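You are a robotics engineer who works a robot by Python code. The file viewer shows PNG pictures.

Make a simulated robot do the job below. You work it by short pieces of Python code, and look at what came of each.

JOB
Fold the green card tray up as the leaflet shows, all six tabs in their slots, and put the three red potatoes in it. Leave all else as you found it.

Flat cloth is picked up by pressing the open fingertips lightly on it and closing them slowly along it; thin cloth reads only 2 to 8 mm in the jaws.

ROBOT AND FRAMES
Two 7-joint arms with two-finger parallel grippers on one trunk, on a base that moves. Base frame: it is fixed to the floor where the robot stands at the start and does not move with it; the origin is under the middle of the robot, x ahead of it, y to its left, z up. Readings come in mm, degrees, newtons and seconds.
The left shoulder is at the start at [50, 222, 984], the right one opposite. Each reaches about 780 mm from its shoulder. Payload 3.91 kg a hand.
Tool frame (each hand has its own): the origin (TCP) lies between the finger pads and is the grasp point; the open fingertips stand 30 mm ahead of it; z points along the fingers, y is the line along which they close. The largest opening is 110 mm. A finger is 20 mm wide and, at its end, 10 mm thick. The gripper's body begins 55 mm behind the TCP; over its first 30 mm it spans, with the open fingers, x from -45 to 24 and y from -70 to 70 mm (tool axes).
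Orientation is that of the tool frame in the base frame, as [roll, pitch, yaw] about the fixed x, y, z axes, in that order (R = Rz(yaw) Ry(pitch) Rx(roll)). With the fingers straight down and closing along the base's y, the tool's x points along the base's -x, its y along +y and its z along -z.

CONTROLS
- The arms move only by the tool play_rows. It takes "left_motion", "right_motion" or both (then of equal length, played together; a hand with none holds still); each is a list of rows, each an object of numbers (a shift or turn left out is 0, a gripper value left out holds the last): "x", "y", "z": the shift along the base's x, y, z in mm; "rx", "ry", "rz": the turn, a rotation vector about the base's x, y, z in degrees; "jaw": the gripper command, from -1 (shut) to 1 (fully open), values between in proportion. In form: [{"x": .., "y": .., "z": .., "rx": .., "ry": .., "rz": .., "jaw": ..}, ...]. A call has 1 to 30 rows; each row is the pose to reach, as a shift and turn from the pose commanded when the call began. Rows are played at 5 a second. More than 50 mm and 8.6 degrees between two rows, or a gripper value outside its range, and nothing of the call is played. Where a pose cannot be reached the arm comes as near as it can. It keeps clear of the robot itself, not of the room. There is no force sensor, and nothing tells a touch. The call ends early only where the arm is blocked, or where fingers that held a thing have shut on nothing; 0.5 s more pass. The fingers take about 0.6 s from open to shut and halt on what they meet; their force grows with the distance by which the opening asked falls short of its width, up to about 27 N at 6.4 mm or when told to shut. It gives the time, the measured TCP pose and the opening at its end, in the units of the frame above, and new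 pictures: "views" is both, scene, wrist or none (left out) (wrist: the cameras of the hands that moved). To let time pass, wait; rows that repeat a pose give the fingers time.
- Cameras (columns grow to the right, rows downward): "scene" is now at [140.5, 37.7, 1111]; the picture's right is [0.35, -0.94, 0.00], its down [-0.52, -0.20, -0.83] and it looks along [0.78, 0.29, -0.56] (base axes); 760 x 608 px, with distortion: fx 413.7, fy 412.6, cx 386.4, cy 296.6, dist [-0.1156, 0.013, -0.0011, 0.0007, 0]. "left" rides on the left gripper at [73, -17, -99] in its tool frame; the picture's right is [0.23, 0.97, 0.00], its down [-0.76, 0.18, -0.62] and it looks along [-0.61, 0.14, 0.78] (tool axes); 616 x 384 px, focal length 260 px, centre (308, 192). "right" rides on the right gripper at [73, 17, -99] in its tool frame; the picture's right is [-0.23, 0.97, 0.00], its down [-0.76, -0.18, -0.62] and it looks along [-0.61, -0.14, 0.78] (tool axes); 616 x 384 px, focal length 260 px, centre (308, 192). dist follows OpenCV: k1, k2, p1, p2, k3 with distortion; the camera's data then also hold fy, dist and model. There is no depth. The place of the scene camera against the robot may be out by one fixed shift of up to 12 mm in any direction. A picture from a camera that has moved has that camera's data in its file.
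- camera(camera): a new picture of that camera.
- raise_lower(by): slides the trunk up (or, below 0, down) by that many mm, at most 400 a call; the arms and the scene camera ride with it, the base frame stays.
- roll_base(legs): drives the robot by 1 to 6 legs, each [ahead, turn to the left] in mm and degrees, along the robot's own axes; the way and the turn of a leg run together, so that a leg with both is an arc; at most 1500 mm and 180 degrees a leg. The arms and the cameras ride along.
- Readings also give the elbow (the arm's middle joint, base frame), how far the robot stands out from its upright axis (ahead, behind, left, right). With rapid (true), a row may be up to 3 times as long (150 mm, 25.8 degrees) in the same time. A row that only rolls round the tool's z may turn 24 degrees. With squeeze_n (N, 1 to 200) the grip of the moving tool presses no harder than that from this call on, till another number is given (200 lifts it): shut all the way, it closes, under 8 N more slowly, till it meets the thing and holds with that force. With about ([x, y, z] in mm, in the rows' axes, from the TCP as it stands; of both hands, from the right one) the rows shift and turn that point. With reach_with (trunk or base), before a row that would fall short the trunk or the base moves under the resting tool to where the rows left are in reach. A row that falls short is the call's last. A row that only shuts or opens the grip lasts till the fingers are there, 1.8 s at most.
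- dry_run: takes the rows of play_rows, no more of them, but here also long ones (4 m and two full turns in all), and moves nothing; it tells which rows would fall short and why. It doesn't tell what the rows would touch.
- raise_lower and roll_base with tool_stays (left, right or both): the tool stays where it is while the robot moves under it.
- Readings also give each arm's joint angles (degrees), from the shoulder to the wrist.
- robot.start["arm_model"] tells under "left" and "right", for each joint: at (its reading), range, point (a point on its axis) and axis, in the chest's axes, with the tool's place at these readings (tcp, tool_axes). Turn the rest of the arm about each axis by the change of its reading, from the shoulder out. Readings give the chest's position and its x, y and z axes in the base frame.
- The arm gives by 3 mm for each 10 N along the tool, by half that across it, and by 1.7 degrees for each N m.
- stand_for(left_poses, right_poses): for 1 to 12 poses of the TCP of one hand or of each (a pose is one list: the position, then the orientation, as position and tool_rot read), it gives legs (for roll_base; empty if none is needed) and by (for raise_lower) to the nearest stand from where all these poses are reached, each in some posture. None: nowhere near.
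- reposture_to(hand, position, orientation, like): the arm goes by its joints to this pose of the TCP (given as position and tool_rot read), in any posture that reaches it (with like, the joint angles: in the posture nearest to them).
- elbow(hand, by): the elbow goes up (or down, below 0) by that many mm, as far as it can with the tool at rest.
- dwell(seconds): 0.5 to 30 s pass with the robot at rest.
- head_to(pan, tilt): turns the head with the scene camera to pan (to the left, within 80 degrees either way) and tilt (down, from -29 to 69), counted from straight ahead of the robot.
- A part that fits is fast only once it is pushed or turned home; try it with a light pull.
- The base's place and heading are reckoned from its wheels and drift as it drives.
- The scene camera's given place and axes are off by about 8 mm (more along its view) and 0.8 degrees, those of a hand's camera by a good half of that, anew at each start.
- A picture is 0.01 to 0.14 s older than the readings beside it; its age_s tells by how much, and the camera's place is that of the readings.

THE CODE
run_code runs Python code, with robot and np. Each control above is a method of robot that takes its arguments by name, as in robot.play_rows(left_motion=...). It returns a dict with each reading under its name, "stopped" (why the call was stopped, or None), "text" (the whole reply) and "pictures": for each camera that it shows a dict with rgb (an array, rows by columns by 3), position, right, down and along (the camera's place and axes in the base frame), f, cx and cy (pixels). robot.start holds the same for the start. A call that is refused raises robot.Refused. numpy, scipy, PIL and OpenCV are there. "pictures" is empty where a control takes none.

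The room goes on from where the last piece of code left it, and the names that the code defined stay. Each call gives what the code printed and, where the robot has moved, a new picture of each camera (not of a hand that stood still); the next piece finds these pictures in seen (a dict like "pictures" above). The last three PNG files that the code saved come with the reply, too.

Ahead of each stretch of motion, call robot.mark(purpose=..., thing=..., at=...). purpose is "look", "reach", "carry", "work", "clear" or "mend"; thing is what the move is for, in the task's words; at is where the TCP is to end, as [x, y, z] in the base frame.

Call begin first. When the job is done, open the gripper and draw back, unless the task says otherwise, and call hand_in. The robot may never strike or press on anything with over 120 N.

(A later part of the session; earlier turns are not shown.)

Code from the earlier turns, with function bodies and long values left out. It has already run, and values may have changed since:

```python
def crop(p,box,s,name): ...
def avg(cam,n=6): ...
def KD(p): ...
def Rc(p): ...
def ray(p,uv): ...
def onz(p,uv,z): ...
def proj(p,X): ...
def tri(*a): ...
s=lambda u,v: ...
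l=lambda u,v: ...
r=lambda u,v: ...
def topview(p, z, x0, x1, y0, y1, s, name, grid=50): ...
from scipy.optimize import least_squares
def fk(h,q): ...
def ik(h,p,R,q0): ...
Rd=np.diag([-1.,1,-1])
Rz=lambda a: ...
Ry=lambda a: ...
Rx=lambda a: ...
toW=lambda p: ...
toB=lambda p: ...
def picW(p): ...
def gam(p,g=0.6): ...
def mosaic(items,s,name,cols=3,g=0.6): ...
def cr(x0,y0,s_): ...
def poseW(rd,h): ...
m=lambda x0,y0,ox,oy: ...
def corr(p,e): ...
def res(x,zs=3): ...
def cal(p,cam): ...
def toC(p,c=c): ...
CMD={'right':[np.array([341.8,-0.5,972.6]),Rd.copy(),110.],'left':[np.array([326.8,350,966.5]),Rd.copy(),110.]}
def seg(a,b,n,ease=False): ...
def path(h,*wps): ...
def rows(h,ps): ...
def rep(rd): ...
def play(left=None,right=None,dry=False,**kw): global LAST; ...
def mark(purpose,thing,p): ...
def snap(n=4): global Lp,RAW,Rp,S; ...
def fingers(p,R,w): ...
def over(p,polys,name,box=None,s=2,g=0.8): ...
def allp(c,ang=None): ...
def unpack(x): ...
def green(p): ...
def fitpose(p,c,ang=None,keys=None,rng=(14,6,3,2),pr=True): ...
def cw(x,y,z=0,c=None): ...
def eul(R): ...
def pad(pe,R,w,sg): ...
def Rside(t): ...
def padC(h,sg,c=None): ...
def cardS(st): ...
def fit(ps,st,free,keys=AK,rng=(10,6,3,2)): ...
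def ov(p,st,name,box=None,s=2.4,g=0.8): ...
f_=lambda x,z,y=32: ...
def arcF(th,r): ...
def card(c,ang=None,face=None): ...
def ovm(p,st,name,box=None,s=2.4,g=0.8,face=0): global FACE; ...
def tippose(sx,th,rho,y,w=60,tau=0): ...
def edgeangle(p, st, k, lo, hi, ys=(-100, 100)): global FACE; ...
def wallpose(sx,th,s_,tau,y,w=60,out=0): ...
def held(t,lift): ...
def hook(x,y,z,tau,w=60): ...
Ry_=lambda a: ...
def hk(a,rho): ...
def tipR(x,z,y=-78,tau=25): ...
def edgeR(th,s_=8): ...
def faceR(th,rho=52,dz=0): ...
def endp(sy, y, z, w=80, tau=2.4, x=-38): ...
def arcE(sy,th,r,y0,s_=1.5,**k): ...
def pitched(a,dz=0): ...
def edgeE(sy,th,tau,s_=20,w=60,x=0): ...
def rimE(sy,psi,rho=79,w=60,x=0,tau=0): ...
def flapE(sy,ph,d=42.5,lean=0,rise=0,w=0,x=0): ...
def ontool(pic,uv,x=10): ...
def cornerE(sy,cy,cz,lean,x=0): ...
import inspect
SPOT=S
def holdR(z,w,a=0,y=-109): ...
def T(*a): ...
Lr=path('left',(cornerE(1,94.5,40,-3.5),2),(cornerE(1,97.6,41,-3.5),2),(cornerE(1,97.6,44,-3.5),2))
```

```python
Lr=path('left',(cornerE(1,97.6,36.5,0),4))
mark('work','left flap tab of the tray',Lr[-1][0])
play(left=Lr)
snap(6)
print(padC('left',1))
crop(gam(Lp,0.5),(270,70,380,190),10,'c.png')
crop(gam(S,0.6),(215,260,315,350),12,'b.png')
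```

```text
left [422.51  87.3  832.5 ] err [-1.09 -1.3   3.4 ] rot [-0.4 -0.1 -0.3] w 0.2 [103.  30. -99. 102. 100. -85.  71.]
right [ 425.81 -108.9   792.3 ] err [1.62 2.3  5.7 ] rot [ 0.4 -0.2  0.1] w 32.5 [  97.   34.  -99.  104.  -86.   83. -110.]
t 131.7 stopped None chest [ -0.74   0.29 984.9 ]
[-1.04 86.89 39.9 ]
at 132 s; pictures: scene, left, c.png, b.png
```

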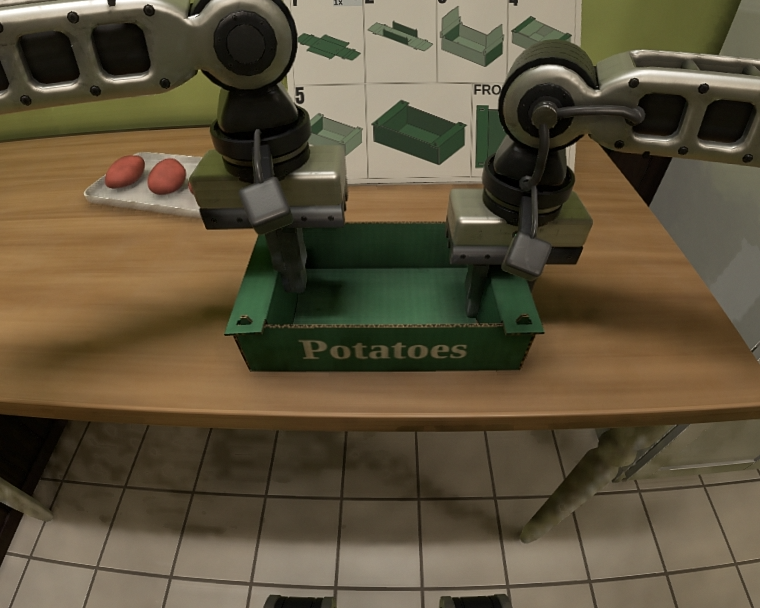

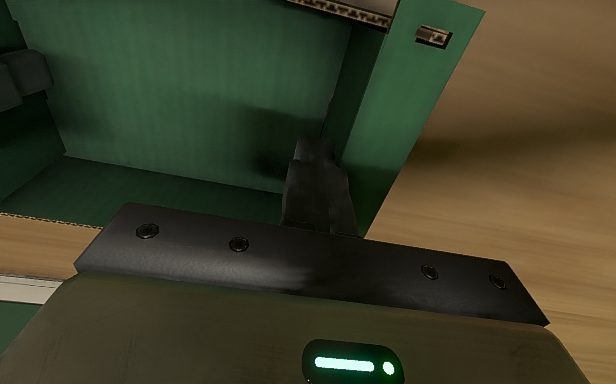

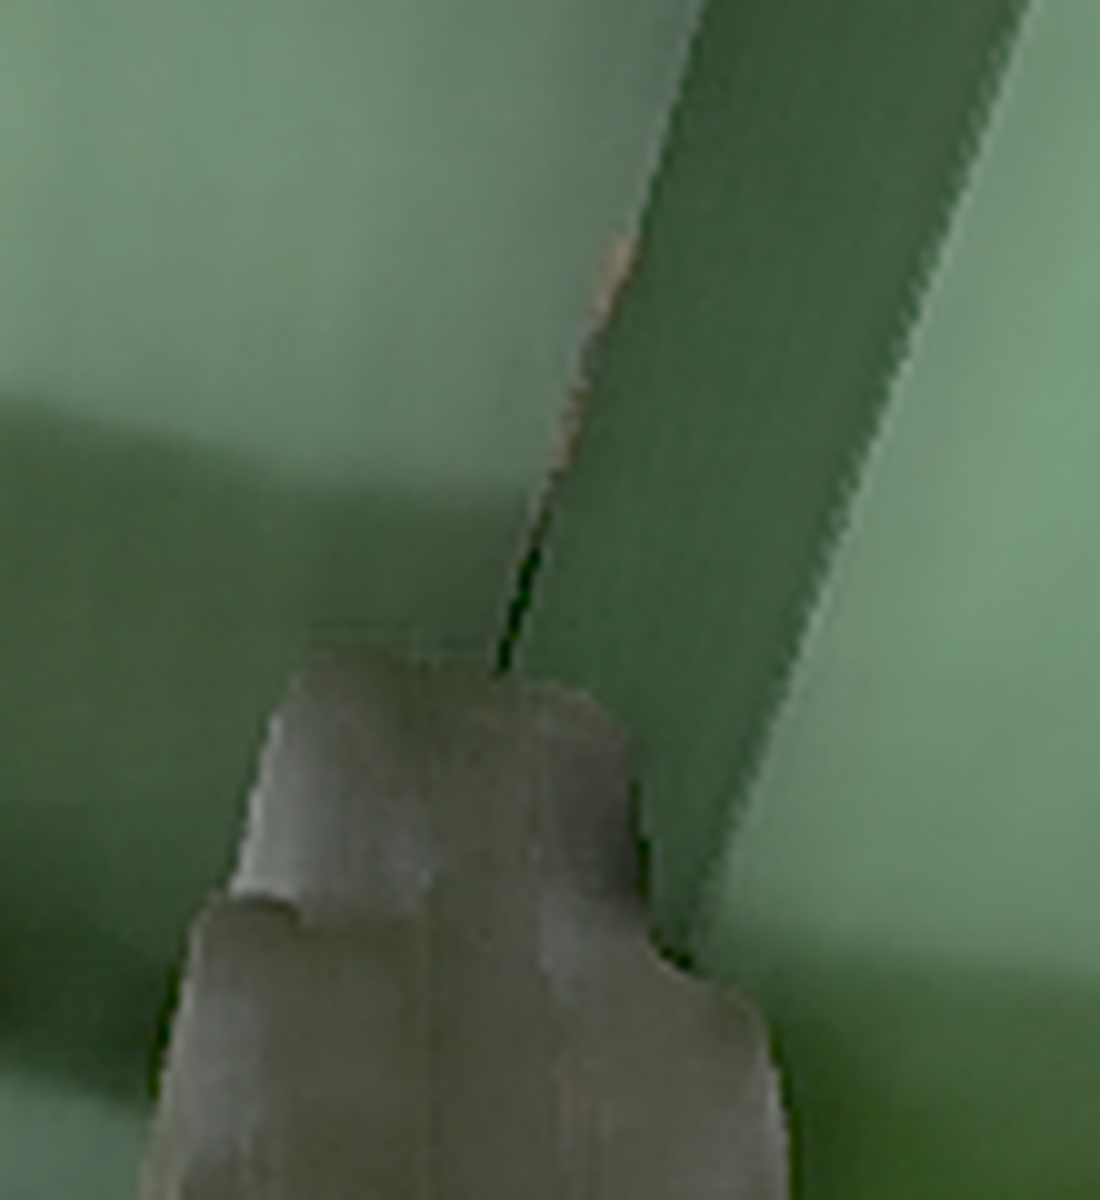

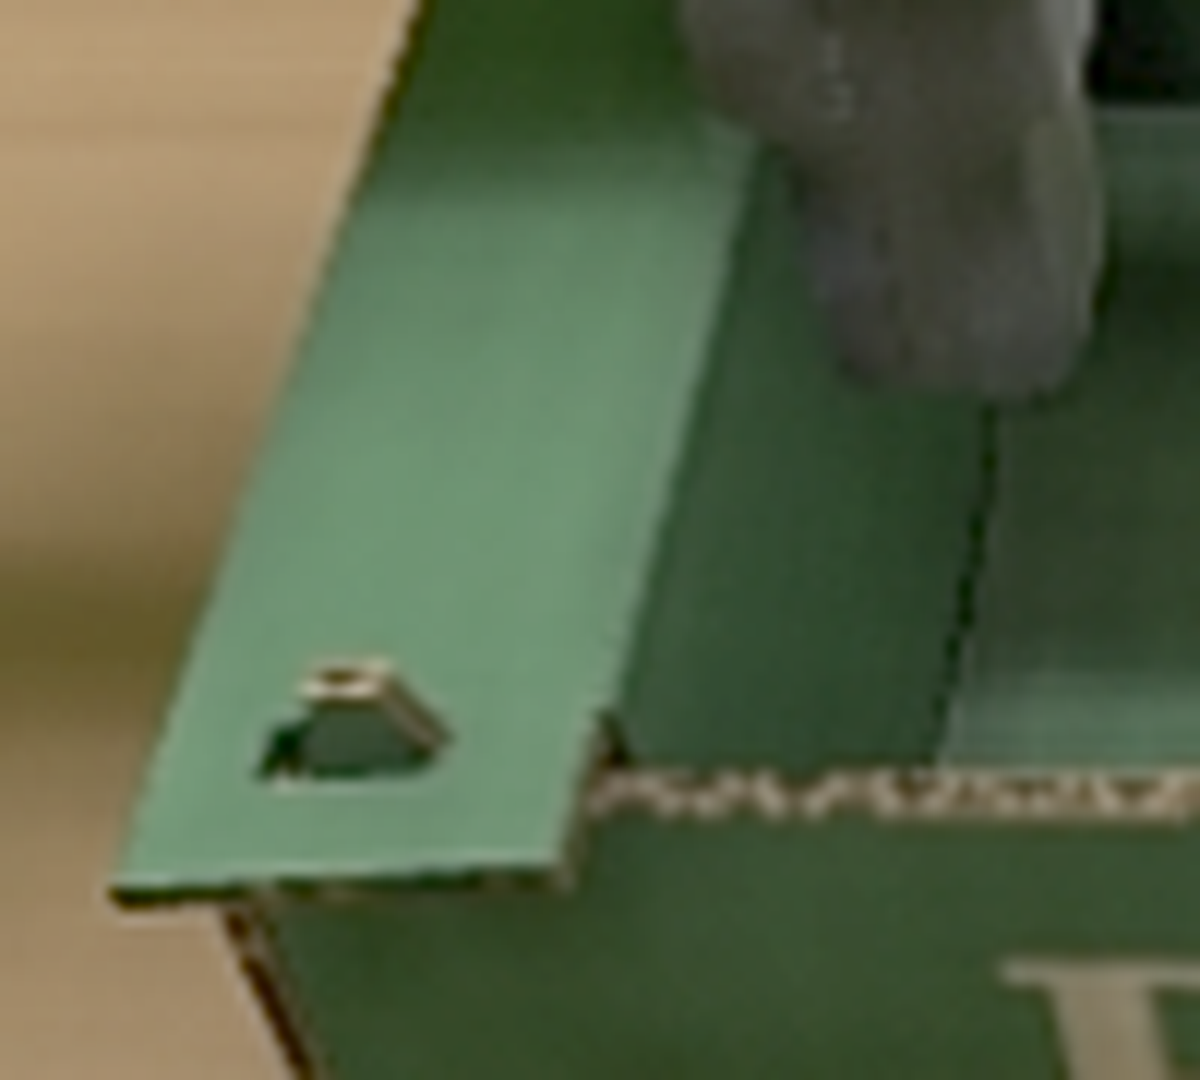

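```python
Lr=path('left',(cornerE(1,97.25,33.5,0),2),(cornerE(1,97.1,29.5,0),3))
mark('work','left flap tab of the tray',Lr[-1][0])
play(left=Lr)
snap(6)
print(padC('left',1))
crop(gam(Lp,0.5),(270,70,380,190),10,'c.png')
crop(gam(S,0.6),(215,260,315,350),12,'b.png')
```

```text
left [423.1   87.71 828.9 ] err [-0.5  -0.39  6.8 ] rot [ 0.1 -0.2 -0.3] w 0.2 [102.  30. -99. 102. 100. -85.  71.]
right [ 425.78 -108.99  792.3 ] err [1.59 2.21 5.7 ] rot [ 0.4 -0.2  0.1] w 32.5 [  97.   34.  -99.  104.  -86.   83. -110.]
t 133.2 stopped None chest [ -1.08  -0.   986.9 ]
[-0.4  87.56 36.3 ]
at 133 s; pictures: scene, c.png, b.png
```

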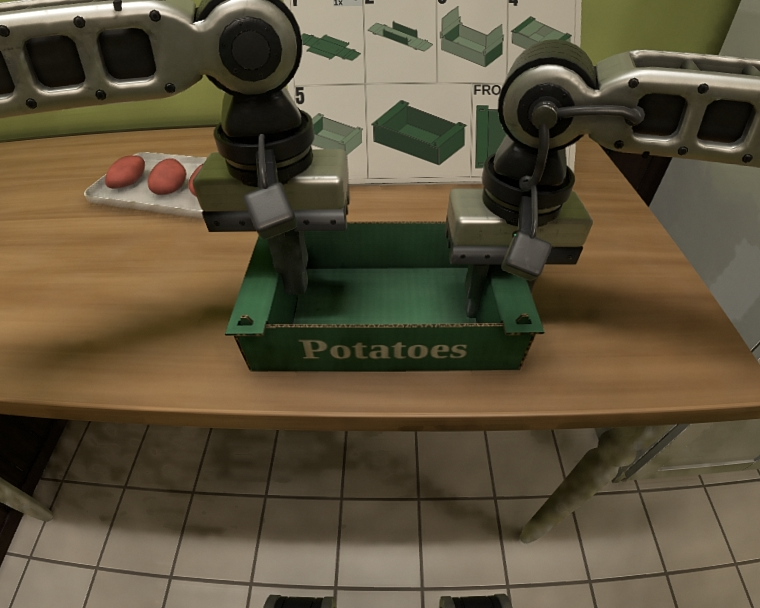

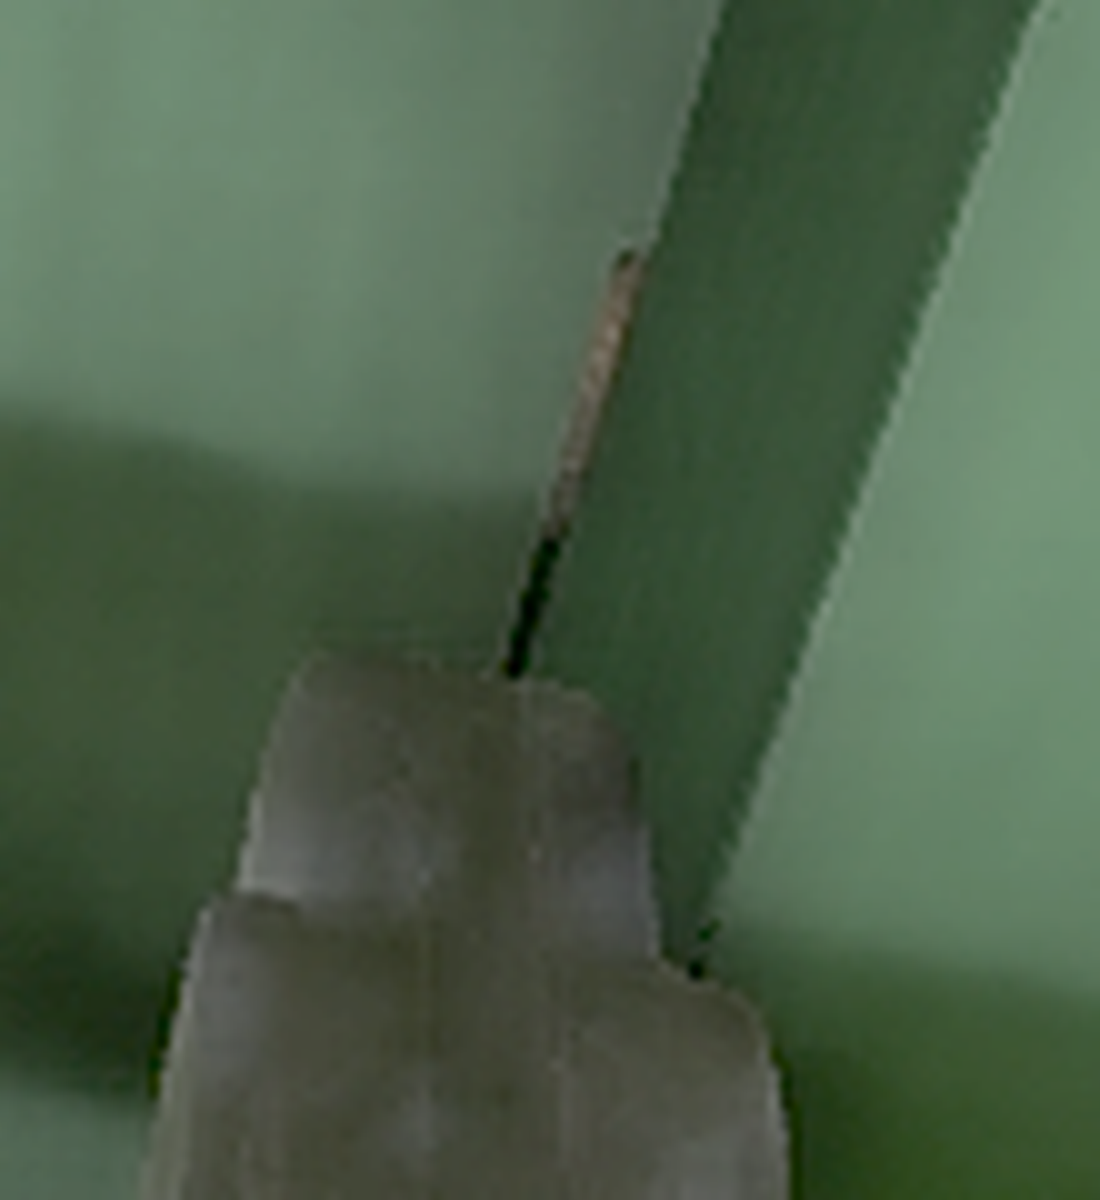

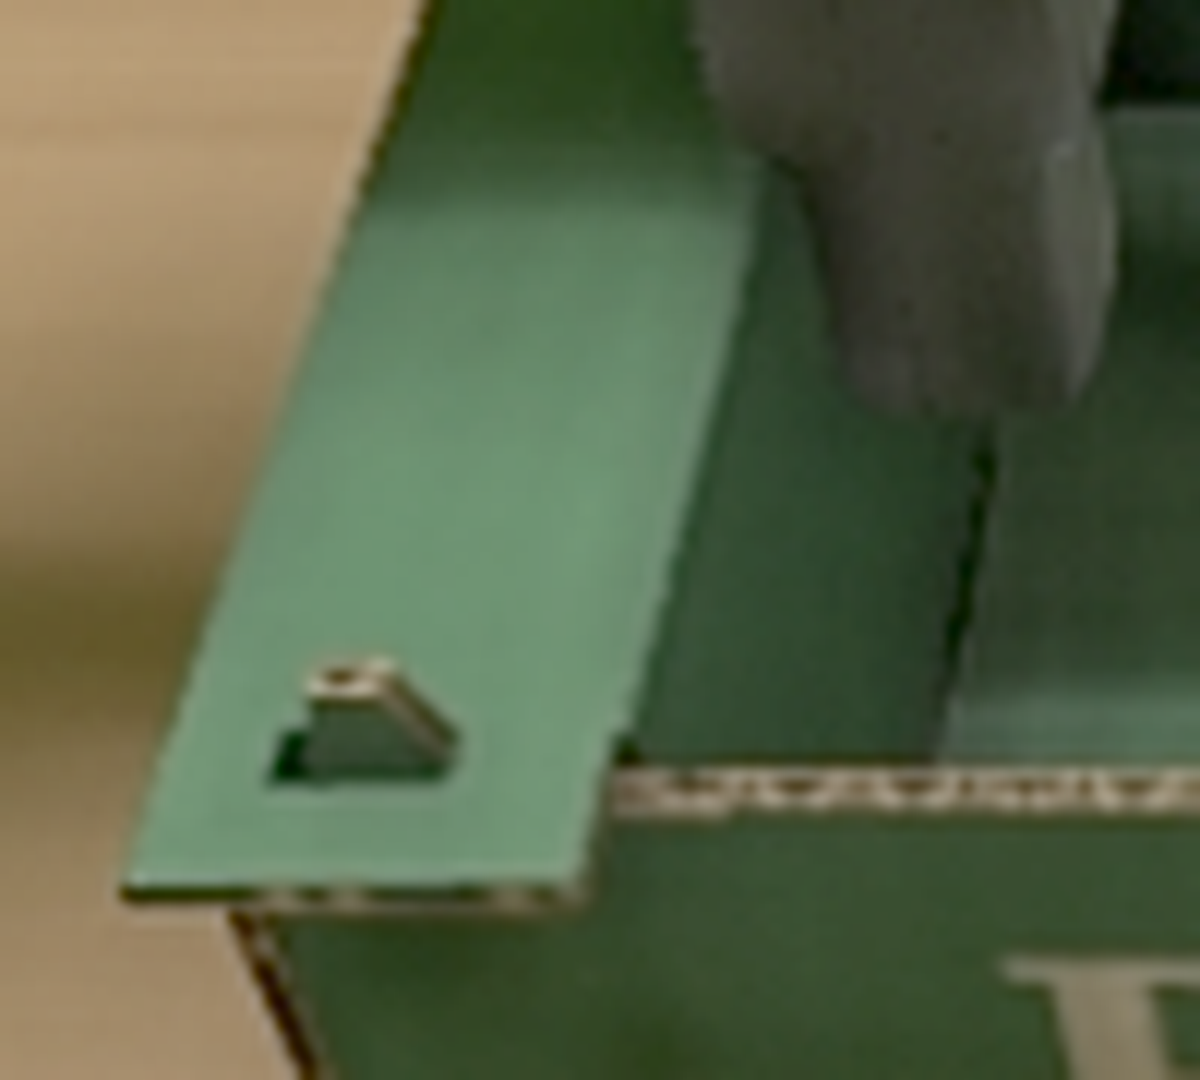

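```python
import cv2
def pmasks(p,minA=150):
    a=p['rgb'].astype(float); r,g,b=a[...,0],a[...,1],a[...,2]
    m=((r>1.55*g)&(g-b<0.33*(r-g))&(r>35)).astype(np.uint8)
    m=cv2.morphologyEx(m,cv2.MORPH_OPEN,np.ones((3,3),np.uint8))
    n,l,s,c=cv2.connectedComponentsWithStats(m)
    return [(l==i) for i in range(1,n) if s[i,4]>minA]
def contour(m):
    c=max(cv2.findContours(m.astype(np.uint8),cv2.RETR_EXTERNAL,cv2.CHAIN_APPROX_NONE)[0],key=len)[:,0,:].astype(float)+0.5
    d=c-c.mean(0); return c+0.5*d/np.linalg.norm(d,axis=1)[:,None]
im=SPOT['rgb'].copy()
for m in pmasks(SPOT):
    c=contour(m); print(m.sum(),c.mean(0),onz(SPOT,c.mean(0),785))
crop(SPOT,(70,130,270,230),7,'a.png')
topview(SPOT,785,540,780,180,500,4,'b.png',20)
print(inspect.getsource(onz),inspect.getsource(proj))
```

```text
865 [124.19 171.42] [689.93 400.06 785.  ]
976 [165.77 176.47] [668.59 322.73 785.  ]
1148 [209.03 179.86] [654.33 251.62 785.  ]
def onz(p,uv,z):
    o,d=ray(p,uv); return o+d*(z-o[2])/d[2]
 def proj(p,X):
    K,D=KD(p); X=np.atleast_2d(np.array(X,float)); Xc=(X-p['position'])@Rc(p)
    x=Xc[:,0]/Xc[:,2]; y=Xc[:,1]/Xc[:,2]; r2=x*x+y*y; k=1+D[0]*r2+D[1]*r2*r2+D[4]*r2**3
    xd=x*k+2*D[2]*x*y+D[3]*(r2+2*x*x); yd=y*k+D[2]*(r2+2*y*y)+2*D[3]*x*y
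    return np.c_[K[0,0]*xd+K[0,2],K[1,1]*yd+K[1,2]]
at 133 s; pictures: a.png, b.png
```

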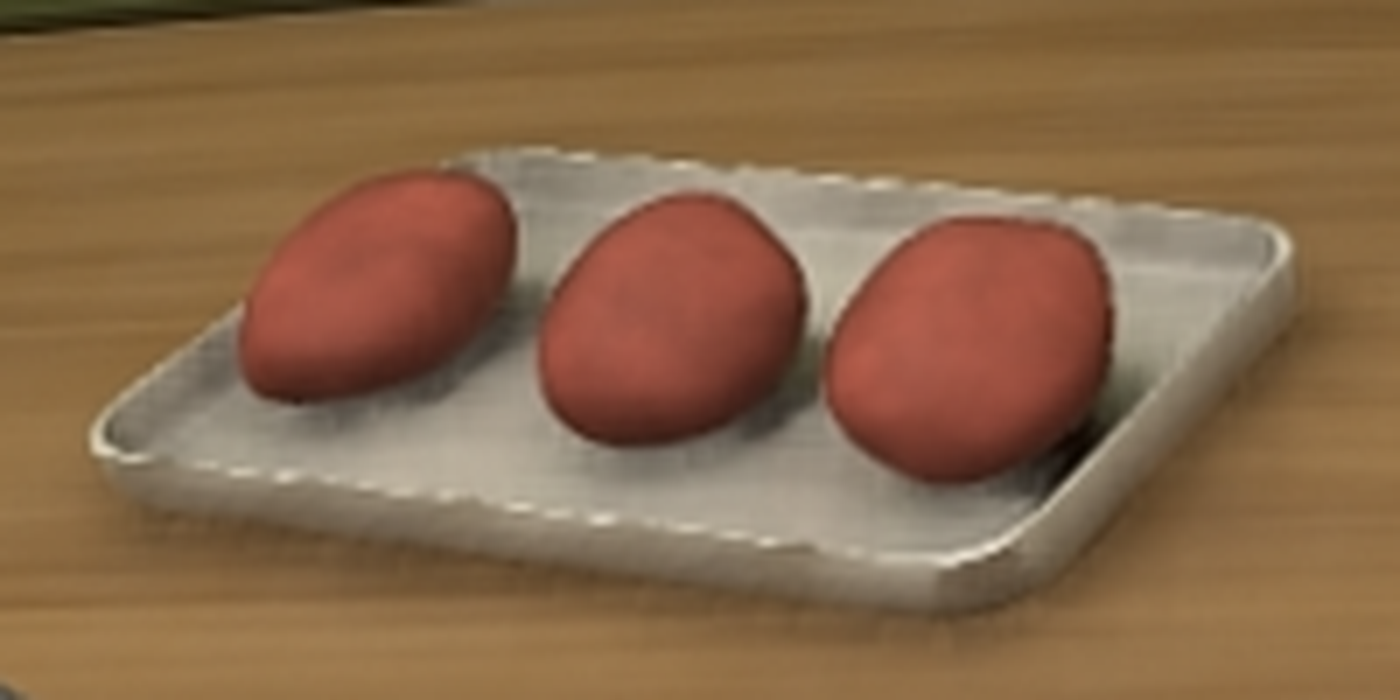

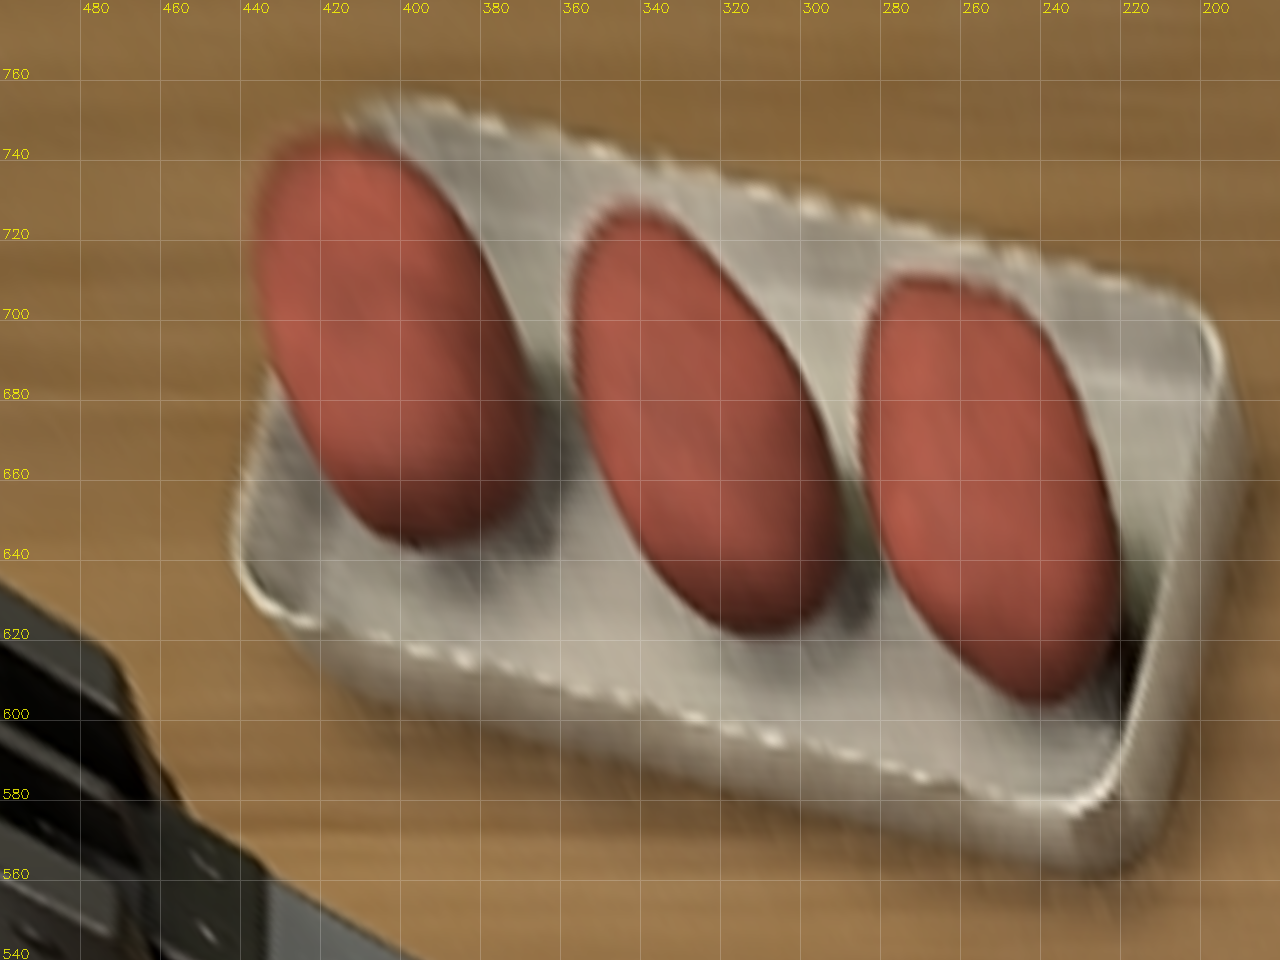

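```python
def Rp_(yaw,tilt): return Rz(yaw)@Ry(-tilt)@Rd
print(Rp_(0,20)[:,2])
R1=Rp_(-10,20); hov=[np.array([654,252,785])-95*R1[:,2],R1,64]
up=cornerE(1,86,96,0); mid=[np.array([500,170,900.]),Rp_(-4,8),40]
Lr=path('left',(cornerE(1,95.5,38,0),2),(cornerE(1,88,52,0),2),(up,3),(mid,5),(hov,7))
rr=[np.array([385,-215,905.]),Rd,56]
Rr=path('right',(CMD['right'],2),(holdR(0.5,54,0,-108),3),(holdR(95,56,0,-108),6),(rr,7))
play(left=Lr,right=Rr,dry=True)
```

```text
[ 0.34  0.   -0.94]
every row is in reach
at 133 s; pictures: scene
```

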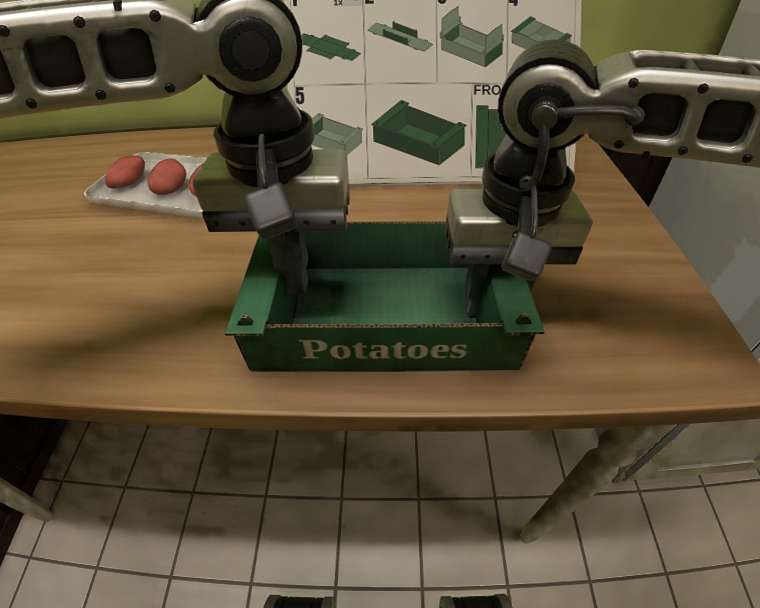

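```python
Lr=path('left',(cornerE(1,95.5,38,0),2),(cornerE(1,88,52,0),2),(up,5))
Rr=path('right',(CMD['right'],1),(holdR(0.5,54,0,-108),3),(holdR(95,56,0,-108),5))
for r_ in Rr[1:4]: r_[2]=54
mark('clear','green card tray',up[0])
play(left=Lr,right=Rr)
snap(4); SUP=(S,Lp,Rp)
crop(gam(S,0.7),(205,190,565,380),4,'a.png')
mark('reach','first red potato',hov[0])
play(left=path('left',(mid,5),(hov,7)),right=seg(CMD['right'],rr,9,True))
snap(4)
crop(Lp,(0,0,616,384),2.4,'b.png')
crop(gam(S,0.7),(205,190,565,380),4,'c.png')
```

```text
left [423.9   76.96 888.9 ] err [ 0.3  -0.04  0.3 ] rot [ 0.  -0.  -0.2] w 0.2 [108.  28. -95.  99. 106. -91.  70.]
right [ 423.76 -110.56  886.5 ] err [-0.43 -0.36 -1.1 ] rot [-0.   0.2  0.3] w 54.8 [ 105.   34.  -92.  102.  -76.   94. -112.]
t 135.5 stopped None chest [ -0.59  -0.41 985.2 ]
left [621.21 258.04 874.  ] err [-0.79  0.39 -0.27] rot [0.2  0.07 0.07] w 64.1 [101.  37. -96.  65.  91. -75.  19.]
right [ 385.  -214.7  905.3] err [-0.   0.3  0.3] rot [-0.1  0.1  0.3] w 54.8 [ 109.   54.  -91.  114.  -74.   99. -120.]
t 138.4 stopped None chest [ -0.72  -0.47 985.3 ]
at 138 s; pictures: scene, right, left, a.png, b.png, c.png
```

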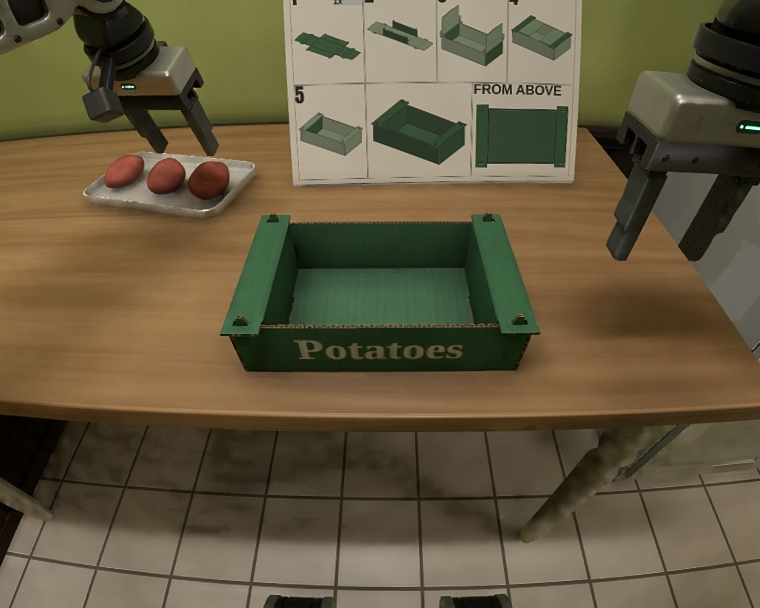

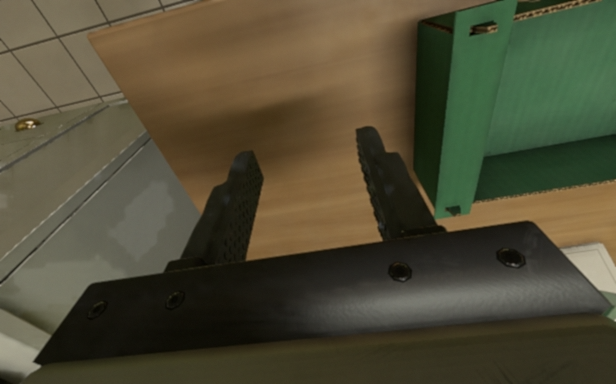

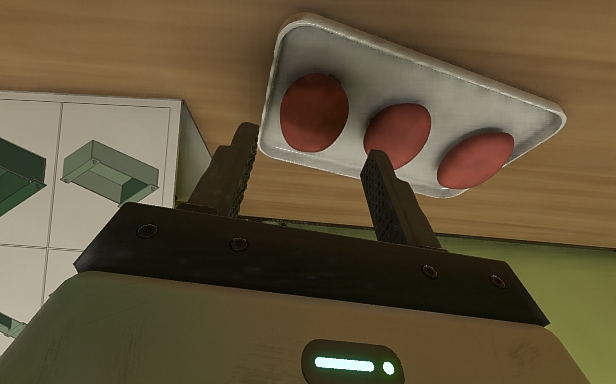

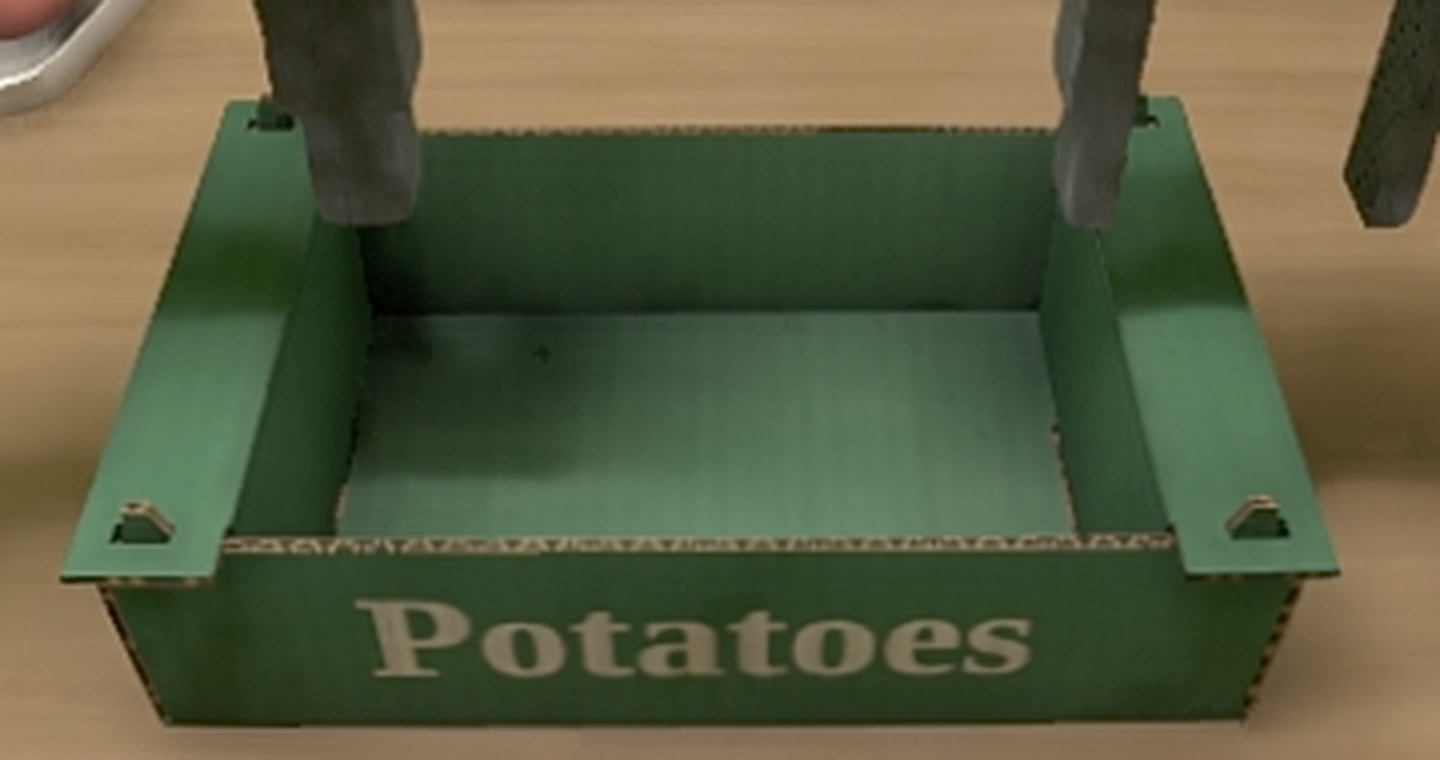

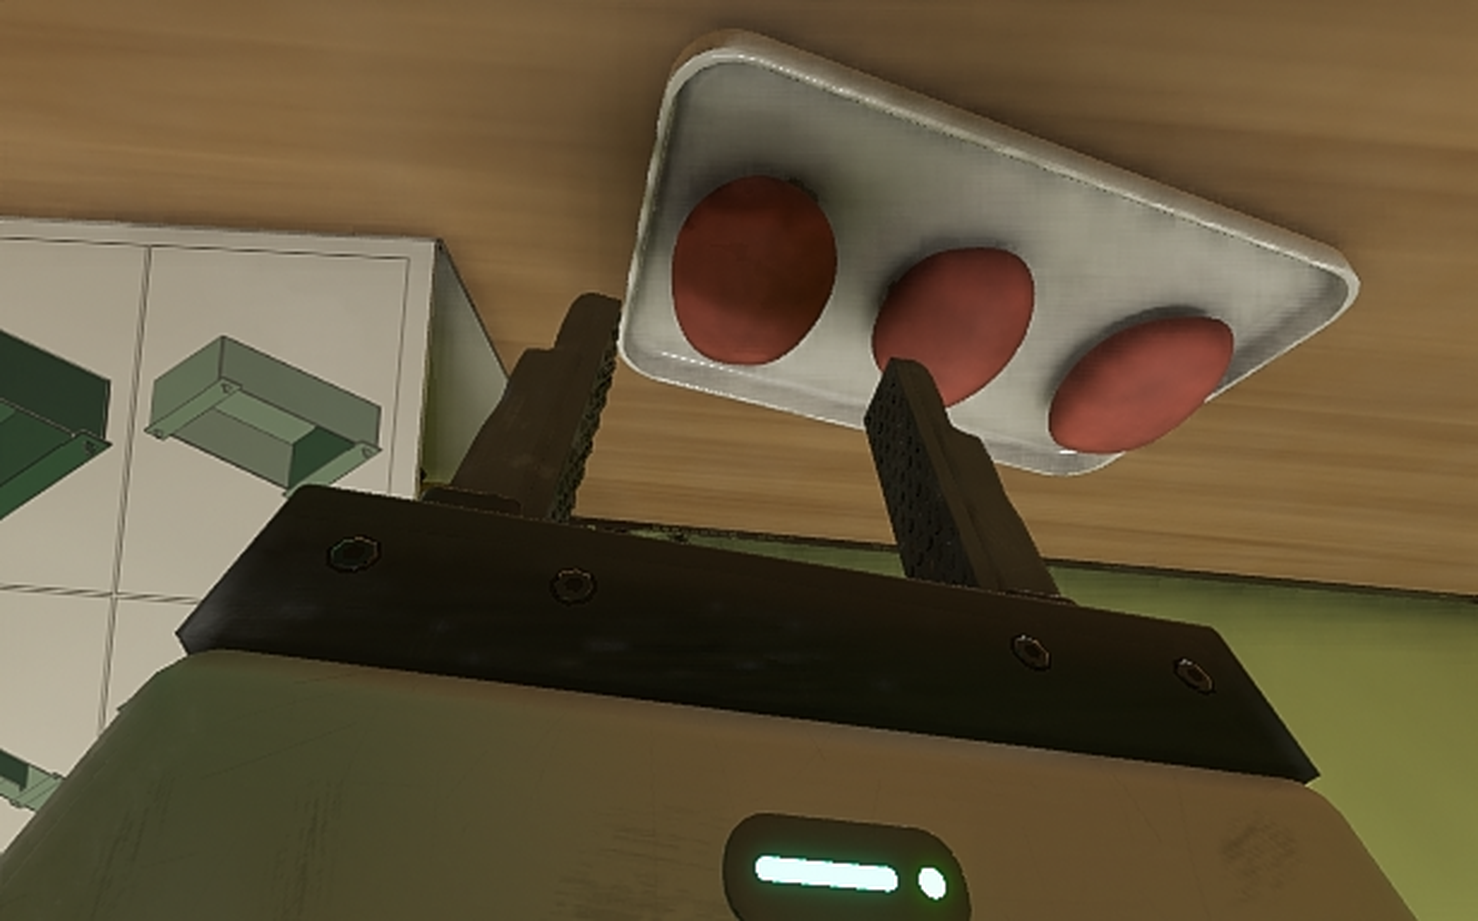

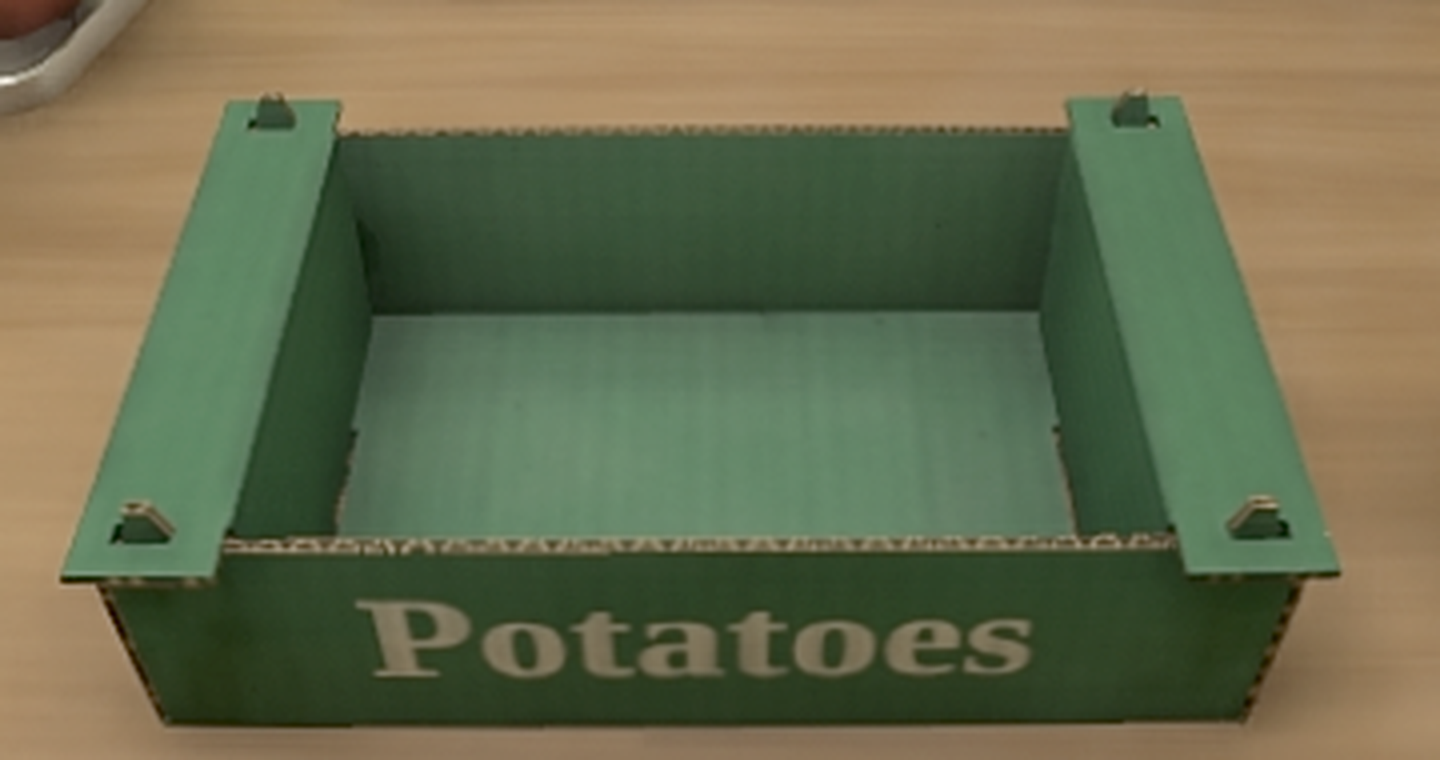

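```python
def efit(views,x0):
    rays=[]
    for p,c in views:
        for uv in c[::2]:
            o,d=ray(p,uv); rays.append(np.r_[o,d/np.linalg.norm(d)])
    rays=np.array(rays)
    def f(x):
        M=np.diag(1/x[3:6])@Rz(x[6]).T
        o=(rays[:,:3]-x[:3])@M.T; d=rays[:,3:]@M.T; d/=np.linalg.norm(d,axis=1)[:,None]
        return np.r_[(np.linalg.norm(np.cross(o,d),axis=1)-1)*26,(x[2]-x[5]-763)*1.0]
    s=least_squares(f,x0,loss='soft_l1',f_scale=0.7); return s.x,np.abs(s.fun).mean()
cs=sorted([contour(m) for m in pmasks(SPOT)],key=lambda c:-c[:,0].mean())
cl=sorted([contour(m) for m in pmasks(Lp,1200)],key=lambda c:c[:,0].mean())
print([c.mean(0) for c in cl])
POT=[]
for a,b in zip(cs,cl):
    x,e=efit([(SPOT,a),(Lp,b)],np.r_[onz(SPOT,a.mean(0),785),35,26,22,-10]); POT.append(x); print(x,e)
fL=cr(0,0,2.4); fS=cr(70,130,7)
print('rim corners',tri((Lp,fL(700,58)),(SPOT,fS(975,560))),tri((Lp,fL(1356,280)),(SPOT,fS(95,445))))
topview(Lp,785,540,780,180,500,4,'b.png',20)
fS=cr(205,190,4)
q=[onz(S,fS(*uv),762.6+65.3) for uv in [(62,577),(227,100),(1181,96),(1339,571)]]; print(q,np.mean(q,0))
```

```text
[array([397.42, 133.93]), array([475.58, 160.05])]
[ 360871.52 -375880.89     974.72  520912.32   79995.13     211.72     853.8 ] 0.00024046620231815623
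[ 1030164.3  -1324055.19      963.65   180359.66  1677491.26      200.65      397.87] 6.11840432811173e-05
rim corners (array([597.18, 236.65, 772.42]), [np.float64(0.08121806458405054), np.float64(0.08121806458405822)]) (array([648.13, 450.44, 774.05]), [np.float64(1.4907004705518934), np.float64(1.4907004705518134)])
[array([342.09, 131.87, 827.9 ]), array([504.22, 133.08, 827.9 ]), array([ 504.82, -119.73,  827.9 ]), array([ 343.17, -119.69,  827.9 ])] [423.57   6.38 827.9 ]
at 138 s; pictures: b.png
```

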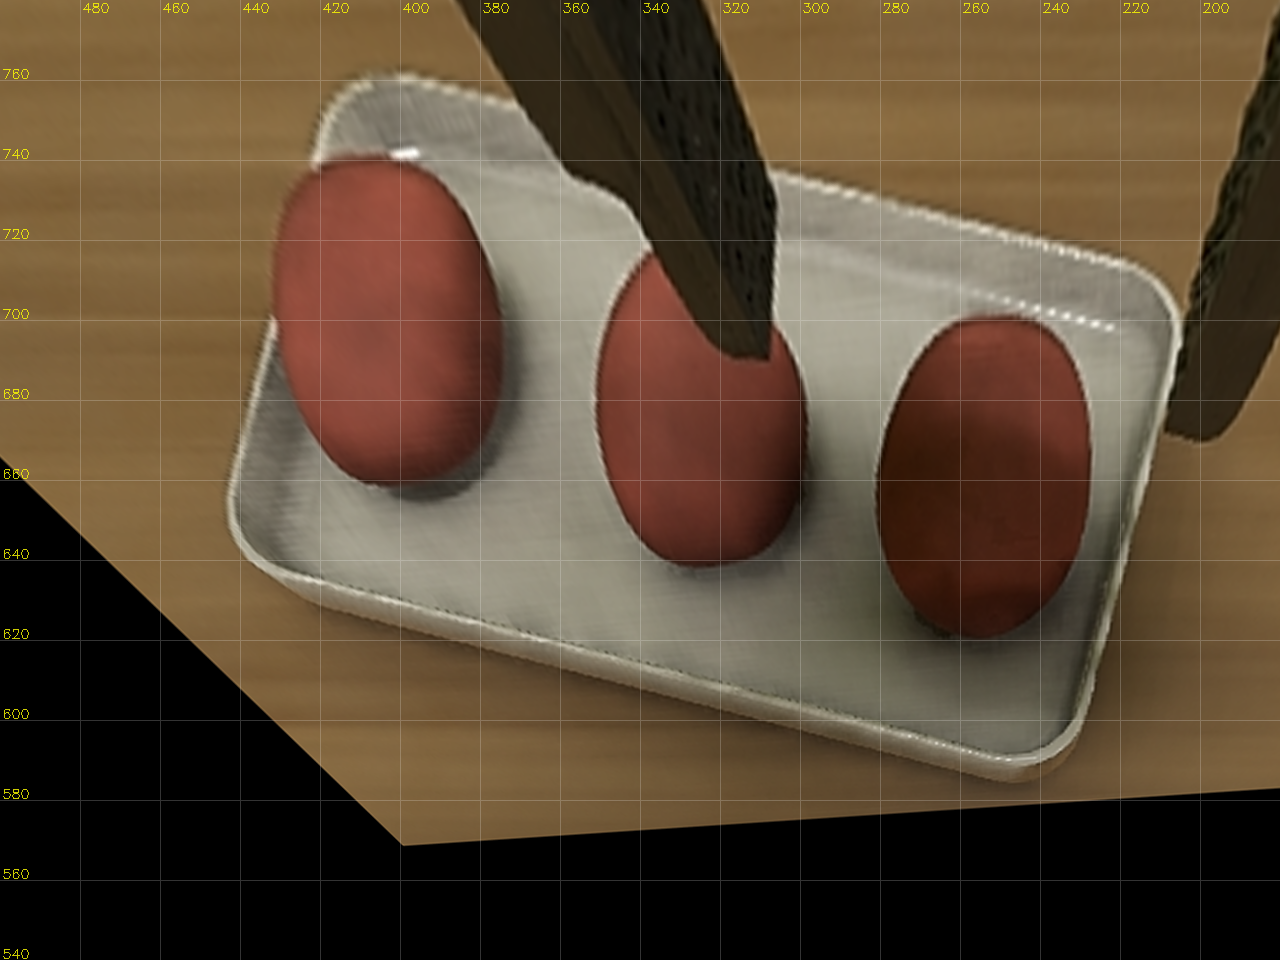

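```python
def pmasks2(p,minA=1200):
    a=cv2.GaussianBlur(p['rgb'].astype(np.float32),(0,0),0.7); r,g,b=a[...,0],a[...,1],a[...,2]
    m=((r>1.72*g)&(r>25)).astype(np.uint8)
    m=cv2.morphologyEx(m,cv2.MORPH_OPEN,np.ones((5,5),np.uint8))
    n,l,s,c=cv2.connectedComponentsWithStats(m)
    return [(l==i) for i in range(1,n) if s[i,4]>minA]
cl=sorted([contour(m) for m in pmasks2(Lp)],key=lambda c:c[:,0].mean())
print([c.mean(0) for c in cl])
cl[1]=cl[1][~((cl[1][:,0]<396)&(cl[1][:,1]>146))]
POT=[]
for a,b in zip(cs,cl):
    x,e=efit([(SPOT,a),(Lp,b)],np.r_[onz(SPOT,a.mean(0),785),35,26,22,-10]); POT.append(x); print(x,e)
LP1=Lp; cl1=cl
im=Lp['rgb'].copy()
for c in cl: im[c[:,1].astype(int),c[:,0].astype(int)]=[0,255,0]
crop(im,(240,0,580,220),4,'a.png')
topview(Lp,775,540,800,180,500,4,'b.png',20)
```

```text
[array([313.44, 112.64]), array([397.74, 133.05]), array([475.38, 159.93])]
[659.68 253.91 782.7   35.19  26.15  21.82  -9.44] 0.4833519573014313
[674.42 324.61 783.24  32.01  23.84  21.44  -9.76] 0.7564349329160963
[703.98 407.51 779.1   37.08  24.16  17.01  -9.6 ] 0.6964541324369316
at 138 s; pictures: a.png, b.png
```

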